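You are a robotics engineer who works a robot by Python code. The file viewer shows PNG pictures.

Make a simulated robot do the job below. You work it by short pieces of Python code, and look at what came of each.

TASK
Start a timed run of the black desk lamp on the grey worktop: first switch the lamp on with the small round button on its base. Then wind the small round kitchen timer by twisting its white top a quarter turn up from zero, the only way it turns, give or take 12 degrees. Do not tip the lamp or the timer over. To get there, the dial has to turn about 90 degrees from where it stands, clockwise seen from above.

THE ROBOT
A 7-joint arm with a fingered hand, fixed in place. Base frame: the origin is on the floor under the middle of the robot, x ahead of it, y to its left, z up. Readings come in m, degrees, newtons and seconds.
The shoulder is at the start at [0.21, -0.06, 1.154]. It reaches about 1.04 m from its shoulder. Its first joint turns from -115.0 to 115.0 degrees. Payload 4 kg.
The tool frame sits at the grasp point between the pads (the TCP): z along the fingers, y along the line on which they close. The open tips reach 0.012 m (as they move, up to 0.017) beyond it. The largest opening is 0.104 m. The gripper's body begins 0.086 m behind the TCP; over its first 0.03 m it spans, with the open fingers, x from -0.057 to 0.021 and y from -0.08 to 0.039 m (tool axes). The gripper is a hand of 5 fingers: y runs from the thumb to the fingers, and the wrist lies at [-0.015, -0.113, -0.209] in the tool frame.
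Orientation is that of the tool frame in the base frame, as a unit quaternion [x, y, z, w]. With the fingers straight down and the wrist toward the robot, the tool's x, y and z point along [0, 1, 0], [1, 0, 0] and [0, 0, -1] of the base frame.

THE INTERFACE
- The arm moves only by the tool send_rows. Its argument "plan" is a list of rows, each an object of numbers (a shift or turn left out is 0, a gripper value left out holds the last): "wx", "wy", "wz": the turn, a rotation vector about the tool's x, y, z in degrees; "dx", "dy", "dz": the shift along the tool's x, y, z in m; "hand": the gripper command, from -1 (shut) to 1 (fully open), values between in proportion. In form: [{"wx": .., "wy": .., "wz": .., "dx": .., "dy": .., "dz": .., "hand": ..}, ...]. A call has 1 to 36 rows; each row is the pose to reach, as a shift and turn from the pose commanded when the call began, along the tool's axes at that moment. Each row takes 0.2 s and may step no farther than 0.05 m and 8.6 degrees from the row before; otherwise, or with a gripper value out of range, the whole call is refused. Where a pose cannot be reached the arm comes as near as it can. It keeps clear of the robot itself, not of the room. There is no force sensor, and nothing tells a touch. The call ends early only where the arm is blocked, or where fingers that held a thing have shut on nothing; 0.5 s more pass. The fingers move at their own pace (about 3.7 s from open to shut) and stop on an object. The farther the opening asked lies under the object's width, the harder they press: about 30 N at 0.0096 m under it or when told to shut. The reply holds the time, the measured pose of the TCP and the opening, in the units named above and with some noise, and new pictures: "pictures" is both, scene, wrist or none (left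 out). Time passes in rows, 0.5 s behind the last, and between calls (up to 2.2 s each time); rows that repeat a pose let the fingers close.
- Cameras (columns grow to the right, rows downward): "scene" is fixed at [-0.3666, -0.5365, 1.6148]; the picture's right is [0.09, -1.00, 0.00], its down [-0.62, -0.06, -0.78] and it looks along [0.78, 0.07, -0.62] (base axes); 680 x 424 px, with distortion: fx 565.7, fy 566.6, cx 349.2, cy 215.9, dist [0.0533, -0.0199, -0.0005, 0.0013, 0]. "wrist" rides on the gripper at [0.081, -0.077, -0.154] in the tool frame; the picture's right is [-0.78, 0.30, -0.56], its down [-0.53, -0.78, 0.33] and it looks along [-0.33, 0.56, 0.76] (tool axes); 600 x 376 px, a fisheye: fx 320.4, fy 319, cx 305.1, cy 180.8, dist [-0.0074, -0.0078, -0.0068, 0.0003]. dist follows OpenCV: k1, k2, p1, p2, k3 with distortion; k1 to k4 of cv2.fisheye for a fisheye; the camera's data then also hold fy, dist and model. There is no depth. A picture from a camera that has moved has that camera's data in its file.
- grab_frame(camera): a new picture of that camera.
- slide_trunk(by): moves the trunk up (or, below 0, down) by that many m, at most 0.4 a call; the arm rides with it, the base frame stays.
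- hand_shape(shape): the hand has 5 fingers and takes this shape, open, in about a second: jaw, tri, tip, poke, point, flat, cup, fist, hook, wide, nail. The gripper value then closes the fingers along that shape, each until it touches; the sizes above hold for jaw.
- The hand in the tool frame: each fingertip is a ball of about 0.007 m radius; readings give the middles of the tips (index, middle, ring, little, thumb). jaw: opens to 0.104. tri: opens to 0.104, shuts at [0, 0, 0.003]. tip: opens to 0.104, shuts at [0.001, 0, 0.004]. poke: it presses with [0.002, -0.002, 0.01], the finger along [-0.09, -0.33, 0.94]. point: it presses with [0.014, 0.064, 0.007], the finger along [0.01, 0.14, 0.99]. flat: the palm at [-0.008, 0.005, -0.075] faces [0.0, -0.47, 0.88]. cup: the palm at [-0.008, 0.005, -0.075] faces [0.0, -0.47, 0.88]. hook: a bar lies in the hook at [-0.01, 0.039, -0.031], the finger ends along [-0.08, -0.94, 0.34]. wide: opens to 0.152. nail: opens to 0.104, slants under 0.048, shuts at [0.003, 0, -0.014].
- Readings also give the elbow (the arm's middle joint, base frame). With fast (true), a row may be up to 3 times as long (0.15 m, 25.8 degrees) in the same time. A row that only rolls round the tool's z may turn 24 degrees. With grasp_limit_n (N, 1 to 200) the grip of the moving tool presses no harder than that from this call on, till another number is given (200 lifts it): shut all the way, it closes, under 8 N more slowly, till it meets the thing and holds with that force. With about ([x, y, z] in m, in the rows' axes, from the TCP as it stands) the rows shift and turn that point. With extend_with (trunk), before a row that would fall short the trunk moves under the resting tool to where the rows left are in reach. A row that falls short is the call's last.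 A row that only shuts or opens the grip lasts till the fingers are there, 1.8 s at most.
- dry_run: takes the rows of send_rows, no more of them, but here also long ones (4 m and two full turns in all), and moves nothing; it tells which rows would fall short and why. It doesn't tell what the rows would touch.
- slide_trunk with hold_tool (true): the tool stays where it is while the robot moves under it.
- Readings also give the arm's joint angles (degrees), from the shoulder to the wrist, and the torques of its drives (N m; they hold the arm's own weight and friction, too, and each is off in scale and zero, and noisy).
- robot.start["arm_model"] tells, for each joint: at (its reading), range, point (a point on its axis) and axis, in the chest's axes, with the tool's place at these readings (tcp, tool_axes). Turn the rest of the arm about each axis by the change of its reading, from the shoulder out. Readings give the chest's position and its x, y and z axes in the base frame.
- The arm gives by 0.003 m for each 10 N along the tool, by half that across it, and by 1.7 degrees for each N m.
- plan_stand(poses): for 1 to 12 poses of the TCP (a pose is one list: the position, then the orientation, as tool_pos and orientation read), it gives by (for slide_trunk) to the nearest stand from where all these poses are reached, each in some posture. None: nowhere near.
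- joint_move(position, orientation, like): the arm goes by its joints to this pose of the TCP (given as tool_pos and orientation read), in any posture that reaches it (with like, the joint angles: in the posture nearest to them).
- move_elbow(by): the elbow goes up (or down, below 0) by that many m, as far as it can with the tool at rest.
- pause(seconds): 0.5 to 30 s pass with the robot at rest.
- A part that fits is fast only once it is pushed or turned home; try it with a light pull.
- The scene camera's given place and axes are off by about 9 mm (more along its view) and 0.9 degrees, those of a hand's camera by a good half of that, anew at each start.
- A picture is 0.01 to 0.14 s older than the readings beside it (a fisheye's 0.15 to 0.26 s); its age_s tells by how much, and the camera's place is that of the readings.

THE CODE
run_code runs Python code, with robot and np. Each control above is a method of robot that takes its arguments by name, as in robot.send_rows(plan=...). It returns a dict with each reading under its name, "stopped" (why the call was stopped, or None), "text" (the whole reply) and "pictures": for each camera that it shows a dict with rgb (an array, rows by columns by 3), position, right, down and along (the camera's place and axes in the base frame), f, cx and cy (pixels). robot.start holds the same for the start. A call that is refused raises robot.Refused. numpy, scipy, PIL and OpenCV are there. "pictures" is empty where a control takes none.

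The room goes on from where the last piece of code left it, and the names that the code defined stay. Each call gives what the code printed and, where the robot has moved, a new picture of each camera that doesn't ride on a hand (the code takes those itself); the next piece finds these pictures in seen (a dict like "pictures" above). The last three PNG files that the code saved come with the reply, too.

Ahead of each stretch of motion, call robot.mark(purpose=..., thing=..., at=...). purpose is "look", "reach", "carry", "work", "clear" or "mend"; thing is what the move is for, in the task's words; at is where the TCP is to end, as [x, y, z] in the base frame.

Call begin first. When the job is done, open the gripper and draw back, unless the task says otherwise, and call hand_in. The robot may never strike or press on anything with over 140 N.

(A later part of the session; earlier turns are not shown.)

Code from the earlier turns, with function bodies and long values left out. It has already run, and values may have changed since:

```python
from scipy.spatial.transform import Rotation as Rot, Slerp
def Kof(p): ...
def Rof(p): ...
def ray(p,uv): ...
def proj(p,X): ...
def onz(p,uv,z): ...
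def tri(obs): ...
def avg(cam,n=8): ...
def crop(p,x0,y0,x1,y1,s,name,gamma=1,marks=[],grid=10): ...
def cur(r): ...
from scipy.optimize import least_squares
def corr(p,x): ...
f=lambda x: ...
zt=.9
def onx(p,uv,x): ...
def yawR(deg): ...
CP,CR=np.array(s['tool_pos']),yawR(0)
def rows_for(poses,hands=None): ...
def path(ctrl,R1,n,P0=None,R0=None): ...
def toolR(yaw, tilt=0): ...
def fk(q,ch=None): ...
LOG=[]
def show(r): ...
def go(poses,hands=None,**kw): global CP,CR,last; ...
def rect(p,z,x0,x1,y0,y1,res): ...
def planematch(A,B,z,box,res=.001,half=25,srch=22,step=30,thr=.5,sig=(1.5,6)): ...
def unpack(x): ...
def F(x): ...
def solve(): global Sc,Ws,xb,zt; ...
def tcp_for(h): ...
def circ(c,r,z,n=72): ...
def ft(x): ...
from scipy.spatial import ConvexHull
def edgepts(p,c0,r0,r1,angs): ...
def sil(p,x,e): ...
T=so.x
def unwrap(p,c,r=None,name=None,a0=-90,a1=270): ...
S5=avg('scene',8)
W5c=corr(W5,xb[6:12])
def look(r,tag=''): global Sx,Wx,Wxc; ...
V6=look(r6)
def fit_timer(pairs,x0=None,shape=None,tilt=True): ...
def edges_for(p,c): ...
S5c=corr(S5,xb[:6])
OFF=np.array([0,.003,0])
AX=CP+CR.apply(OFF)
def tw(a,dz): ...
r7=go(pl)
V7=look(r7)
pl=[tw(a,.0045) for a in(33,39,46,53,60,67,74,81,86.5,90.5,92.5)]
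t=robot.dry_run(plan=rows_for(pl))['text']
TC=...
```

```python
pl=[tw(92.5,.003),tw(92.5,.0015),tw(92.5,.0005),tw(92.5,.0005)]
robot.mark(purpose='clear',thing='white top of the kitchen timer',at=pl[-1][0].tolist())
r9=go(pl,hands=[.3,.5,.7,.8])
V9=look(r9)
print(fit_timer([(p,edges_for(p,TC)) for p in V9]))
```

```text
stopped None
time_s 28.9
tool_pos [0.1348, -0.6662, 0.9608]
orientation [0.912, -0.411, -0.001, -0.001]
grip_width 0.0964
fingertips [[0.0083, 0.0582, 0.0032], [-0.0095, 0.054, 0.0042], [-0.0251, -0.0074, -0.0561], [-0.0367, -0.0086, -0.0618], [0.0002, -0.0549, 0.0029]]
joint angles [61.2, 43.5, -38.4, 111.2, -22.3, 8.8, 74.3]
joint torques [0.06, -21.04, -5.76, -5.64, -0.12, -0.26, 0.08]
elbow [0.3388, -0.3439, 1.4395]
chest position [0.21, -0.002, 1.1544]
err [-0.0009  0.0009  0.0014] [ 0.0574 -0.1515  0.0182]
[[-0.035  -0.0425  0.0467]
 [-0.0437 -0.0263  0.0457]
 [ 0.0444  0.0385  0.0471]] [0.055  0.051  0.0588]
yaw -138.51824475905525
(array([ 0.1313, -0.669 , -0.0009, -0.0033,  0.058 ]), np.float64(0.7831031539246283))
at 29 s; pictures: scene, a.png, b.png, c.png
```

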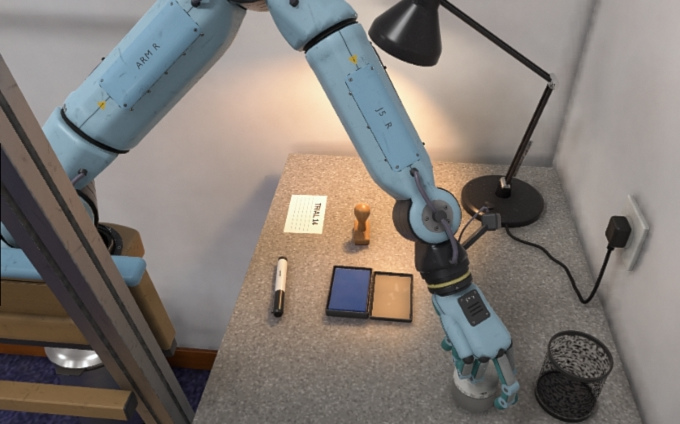

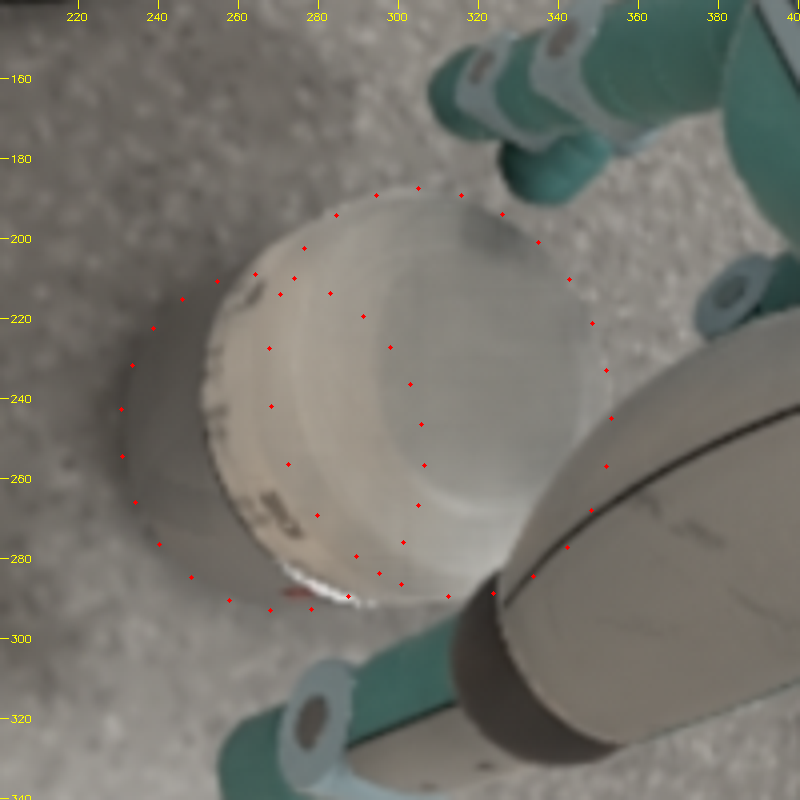

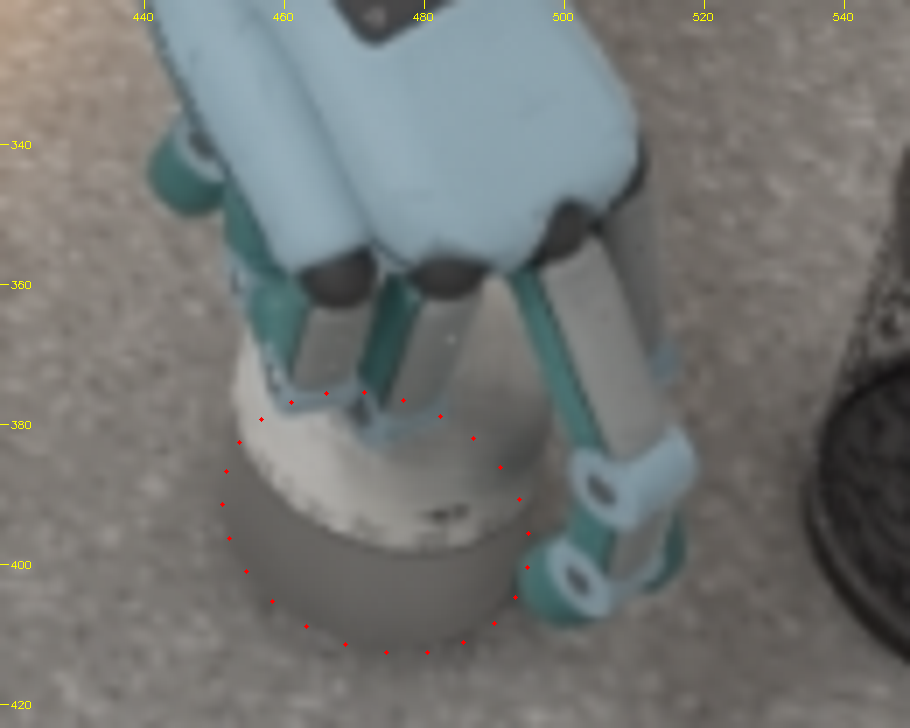

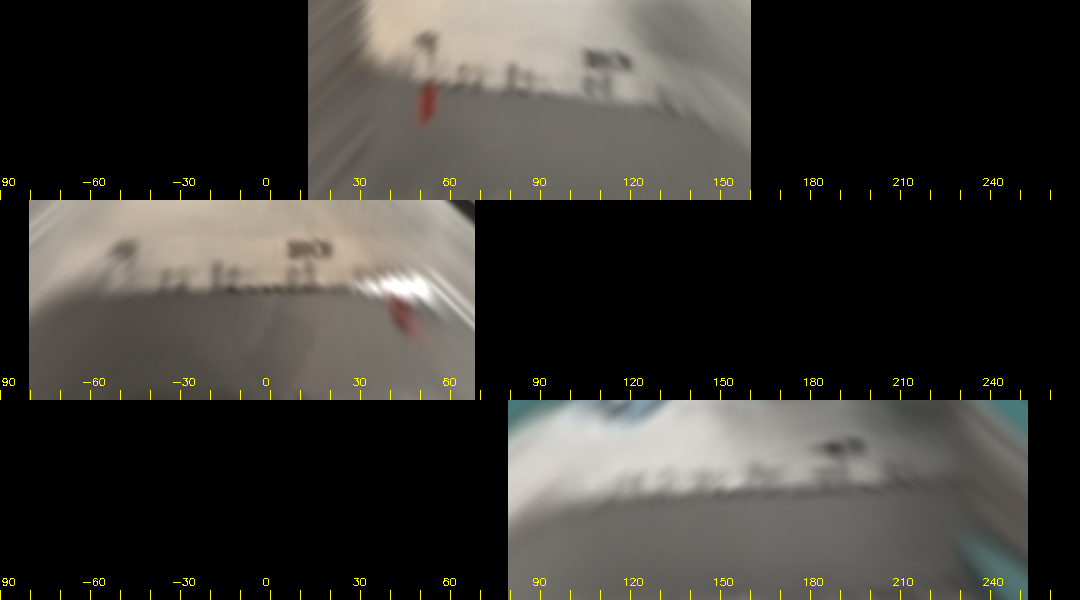

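```python
g=np.array([.16,-.62,1.11])
pl=path([CP+[0,0,.12],g],toolR(-125),10)
t=robot.dry_run(plan=rows_for(pl))['text']; print(t)
if t.startswith('every'):
    robot.mark(purpose='clear',thing='kitchen timer',at=g.tolist())
    r10=go(pl,hands=[1]*10)
    V10=look(r10)
```

```text
every row is in reach
fingertips at the last pose, as now bent (base frame): [[0.132, -0.671, 1.108], [0.12, -0.658, 1.107], [0.142, -0.599, 1.167], [0.133, -0.592, 1.173], [0.19, -0.574, 1.108]]
stopped None
time_s 31.4
tool_pos [0.1586, -0.6205, 1.1126]
orientation [0.953, -0.302, 0.001, 0.0]
grip_width 0.0987
fingertips [[0.0083, 0.0582, 0.0032], [-0.0089, 0.0587, 0.0037], [-0.0251, -0.0074, -0.0561], [-0.0367, -0.0086, -0.0618], [0.0003, -0.0599, 0.0023]]
joint angles [58.9, 19.2, -36.6, 117.2, -29.0, 17.9, 59.8]
joint torques [0.22, -15.17, -2.49, -7.87, -0.13, -0.43, 0.09]
elbow [0.275, -0.216, 1.5438]
chest position [0.21, -0.0017, 1.1544]
err [-0.0014 -0.0005  0.0026] [0.0345 0.1093 0.1662]
[[ 0.0002 -0.0044  0.1985]
 [-0.0142  0.0051  0.198 ]
 [ 0.0616  0.0968  0.1995]] [0.0044 0.0151 0.1148]
yaw -125.16616123198821
at 31 s; pictures: scene, a.png, b.png, c.png
```

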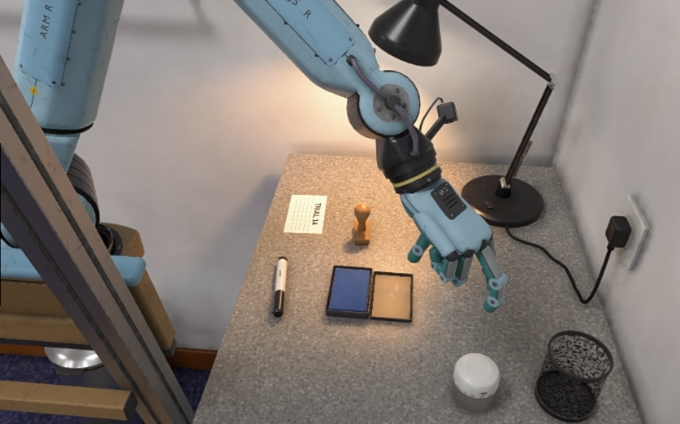

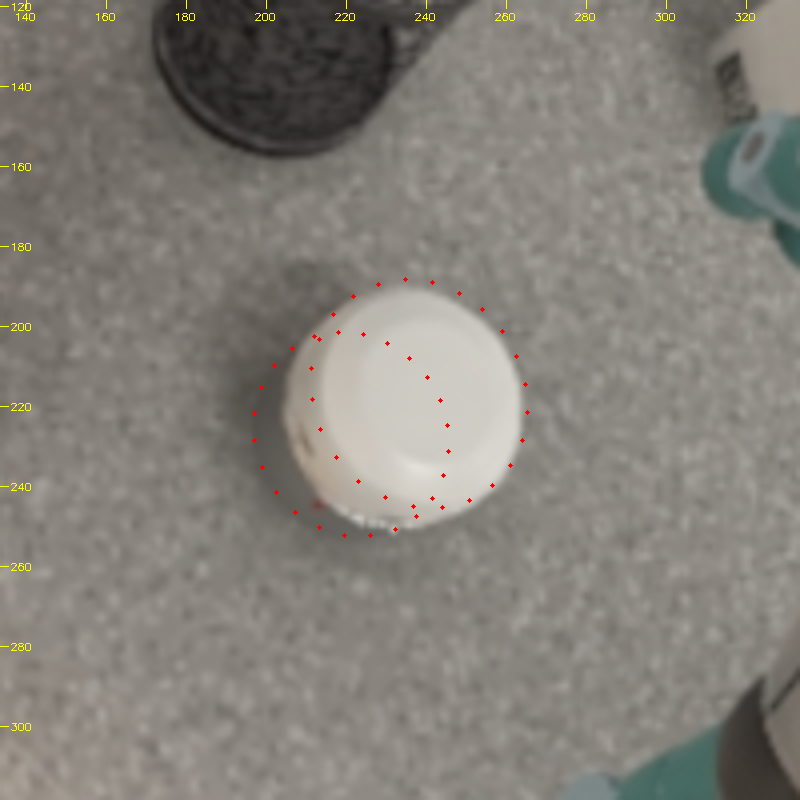

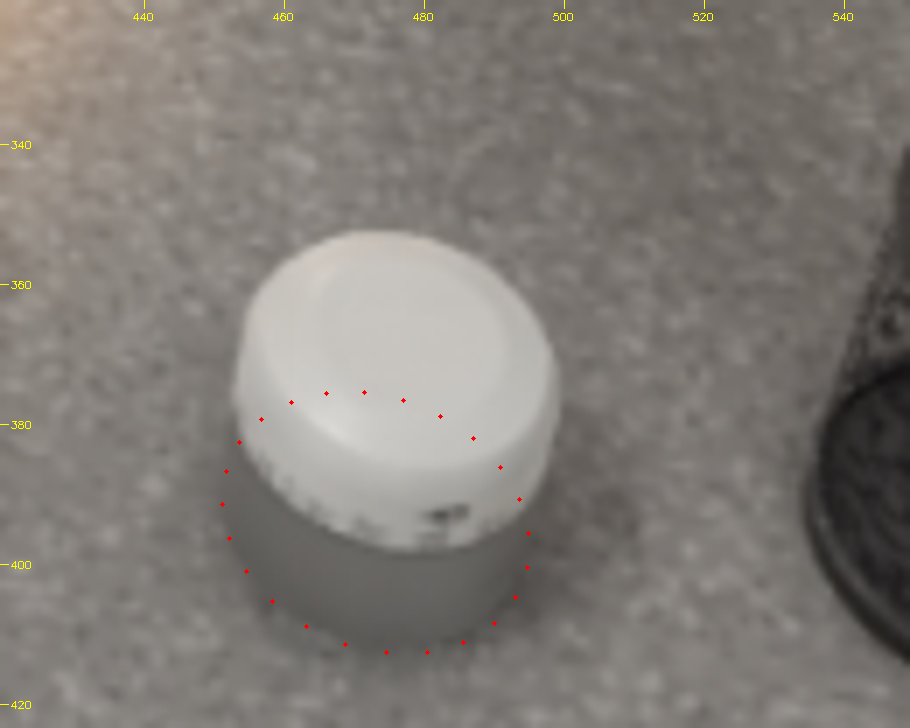

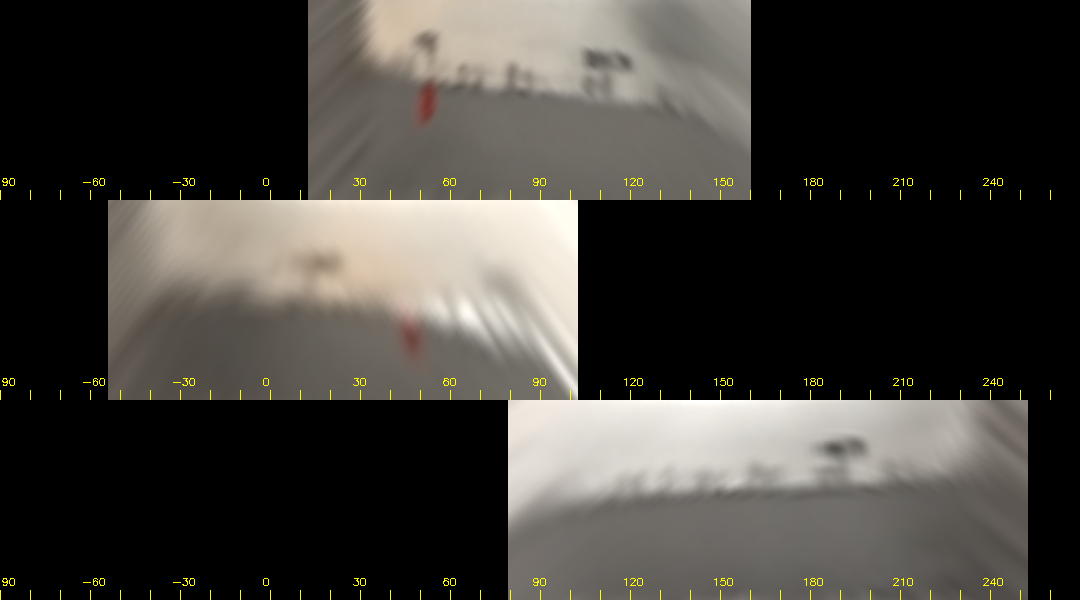

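Request:
hand_in()

```text
Handed in.
```

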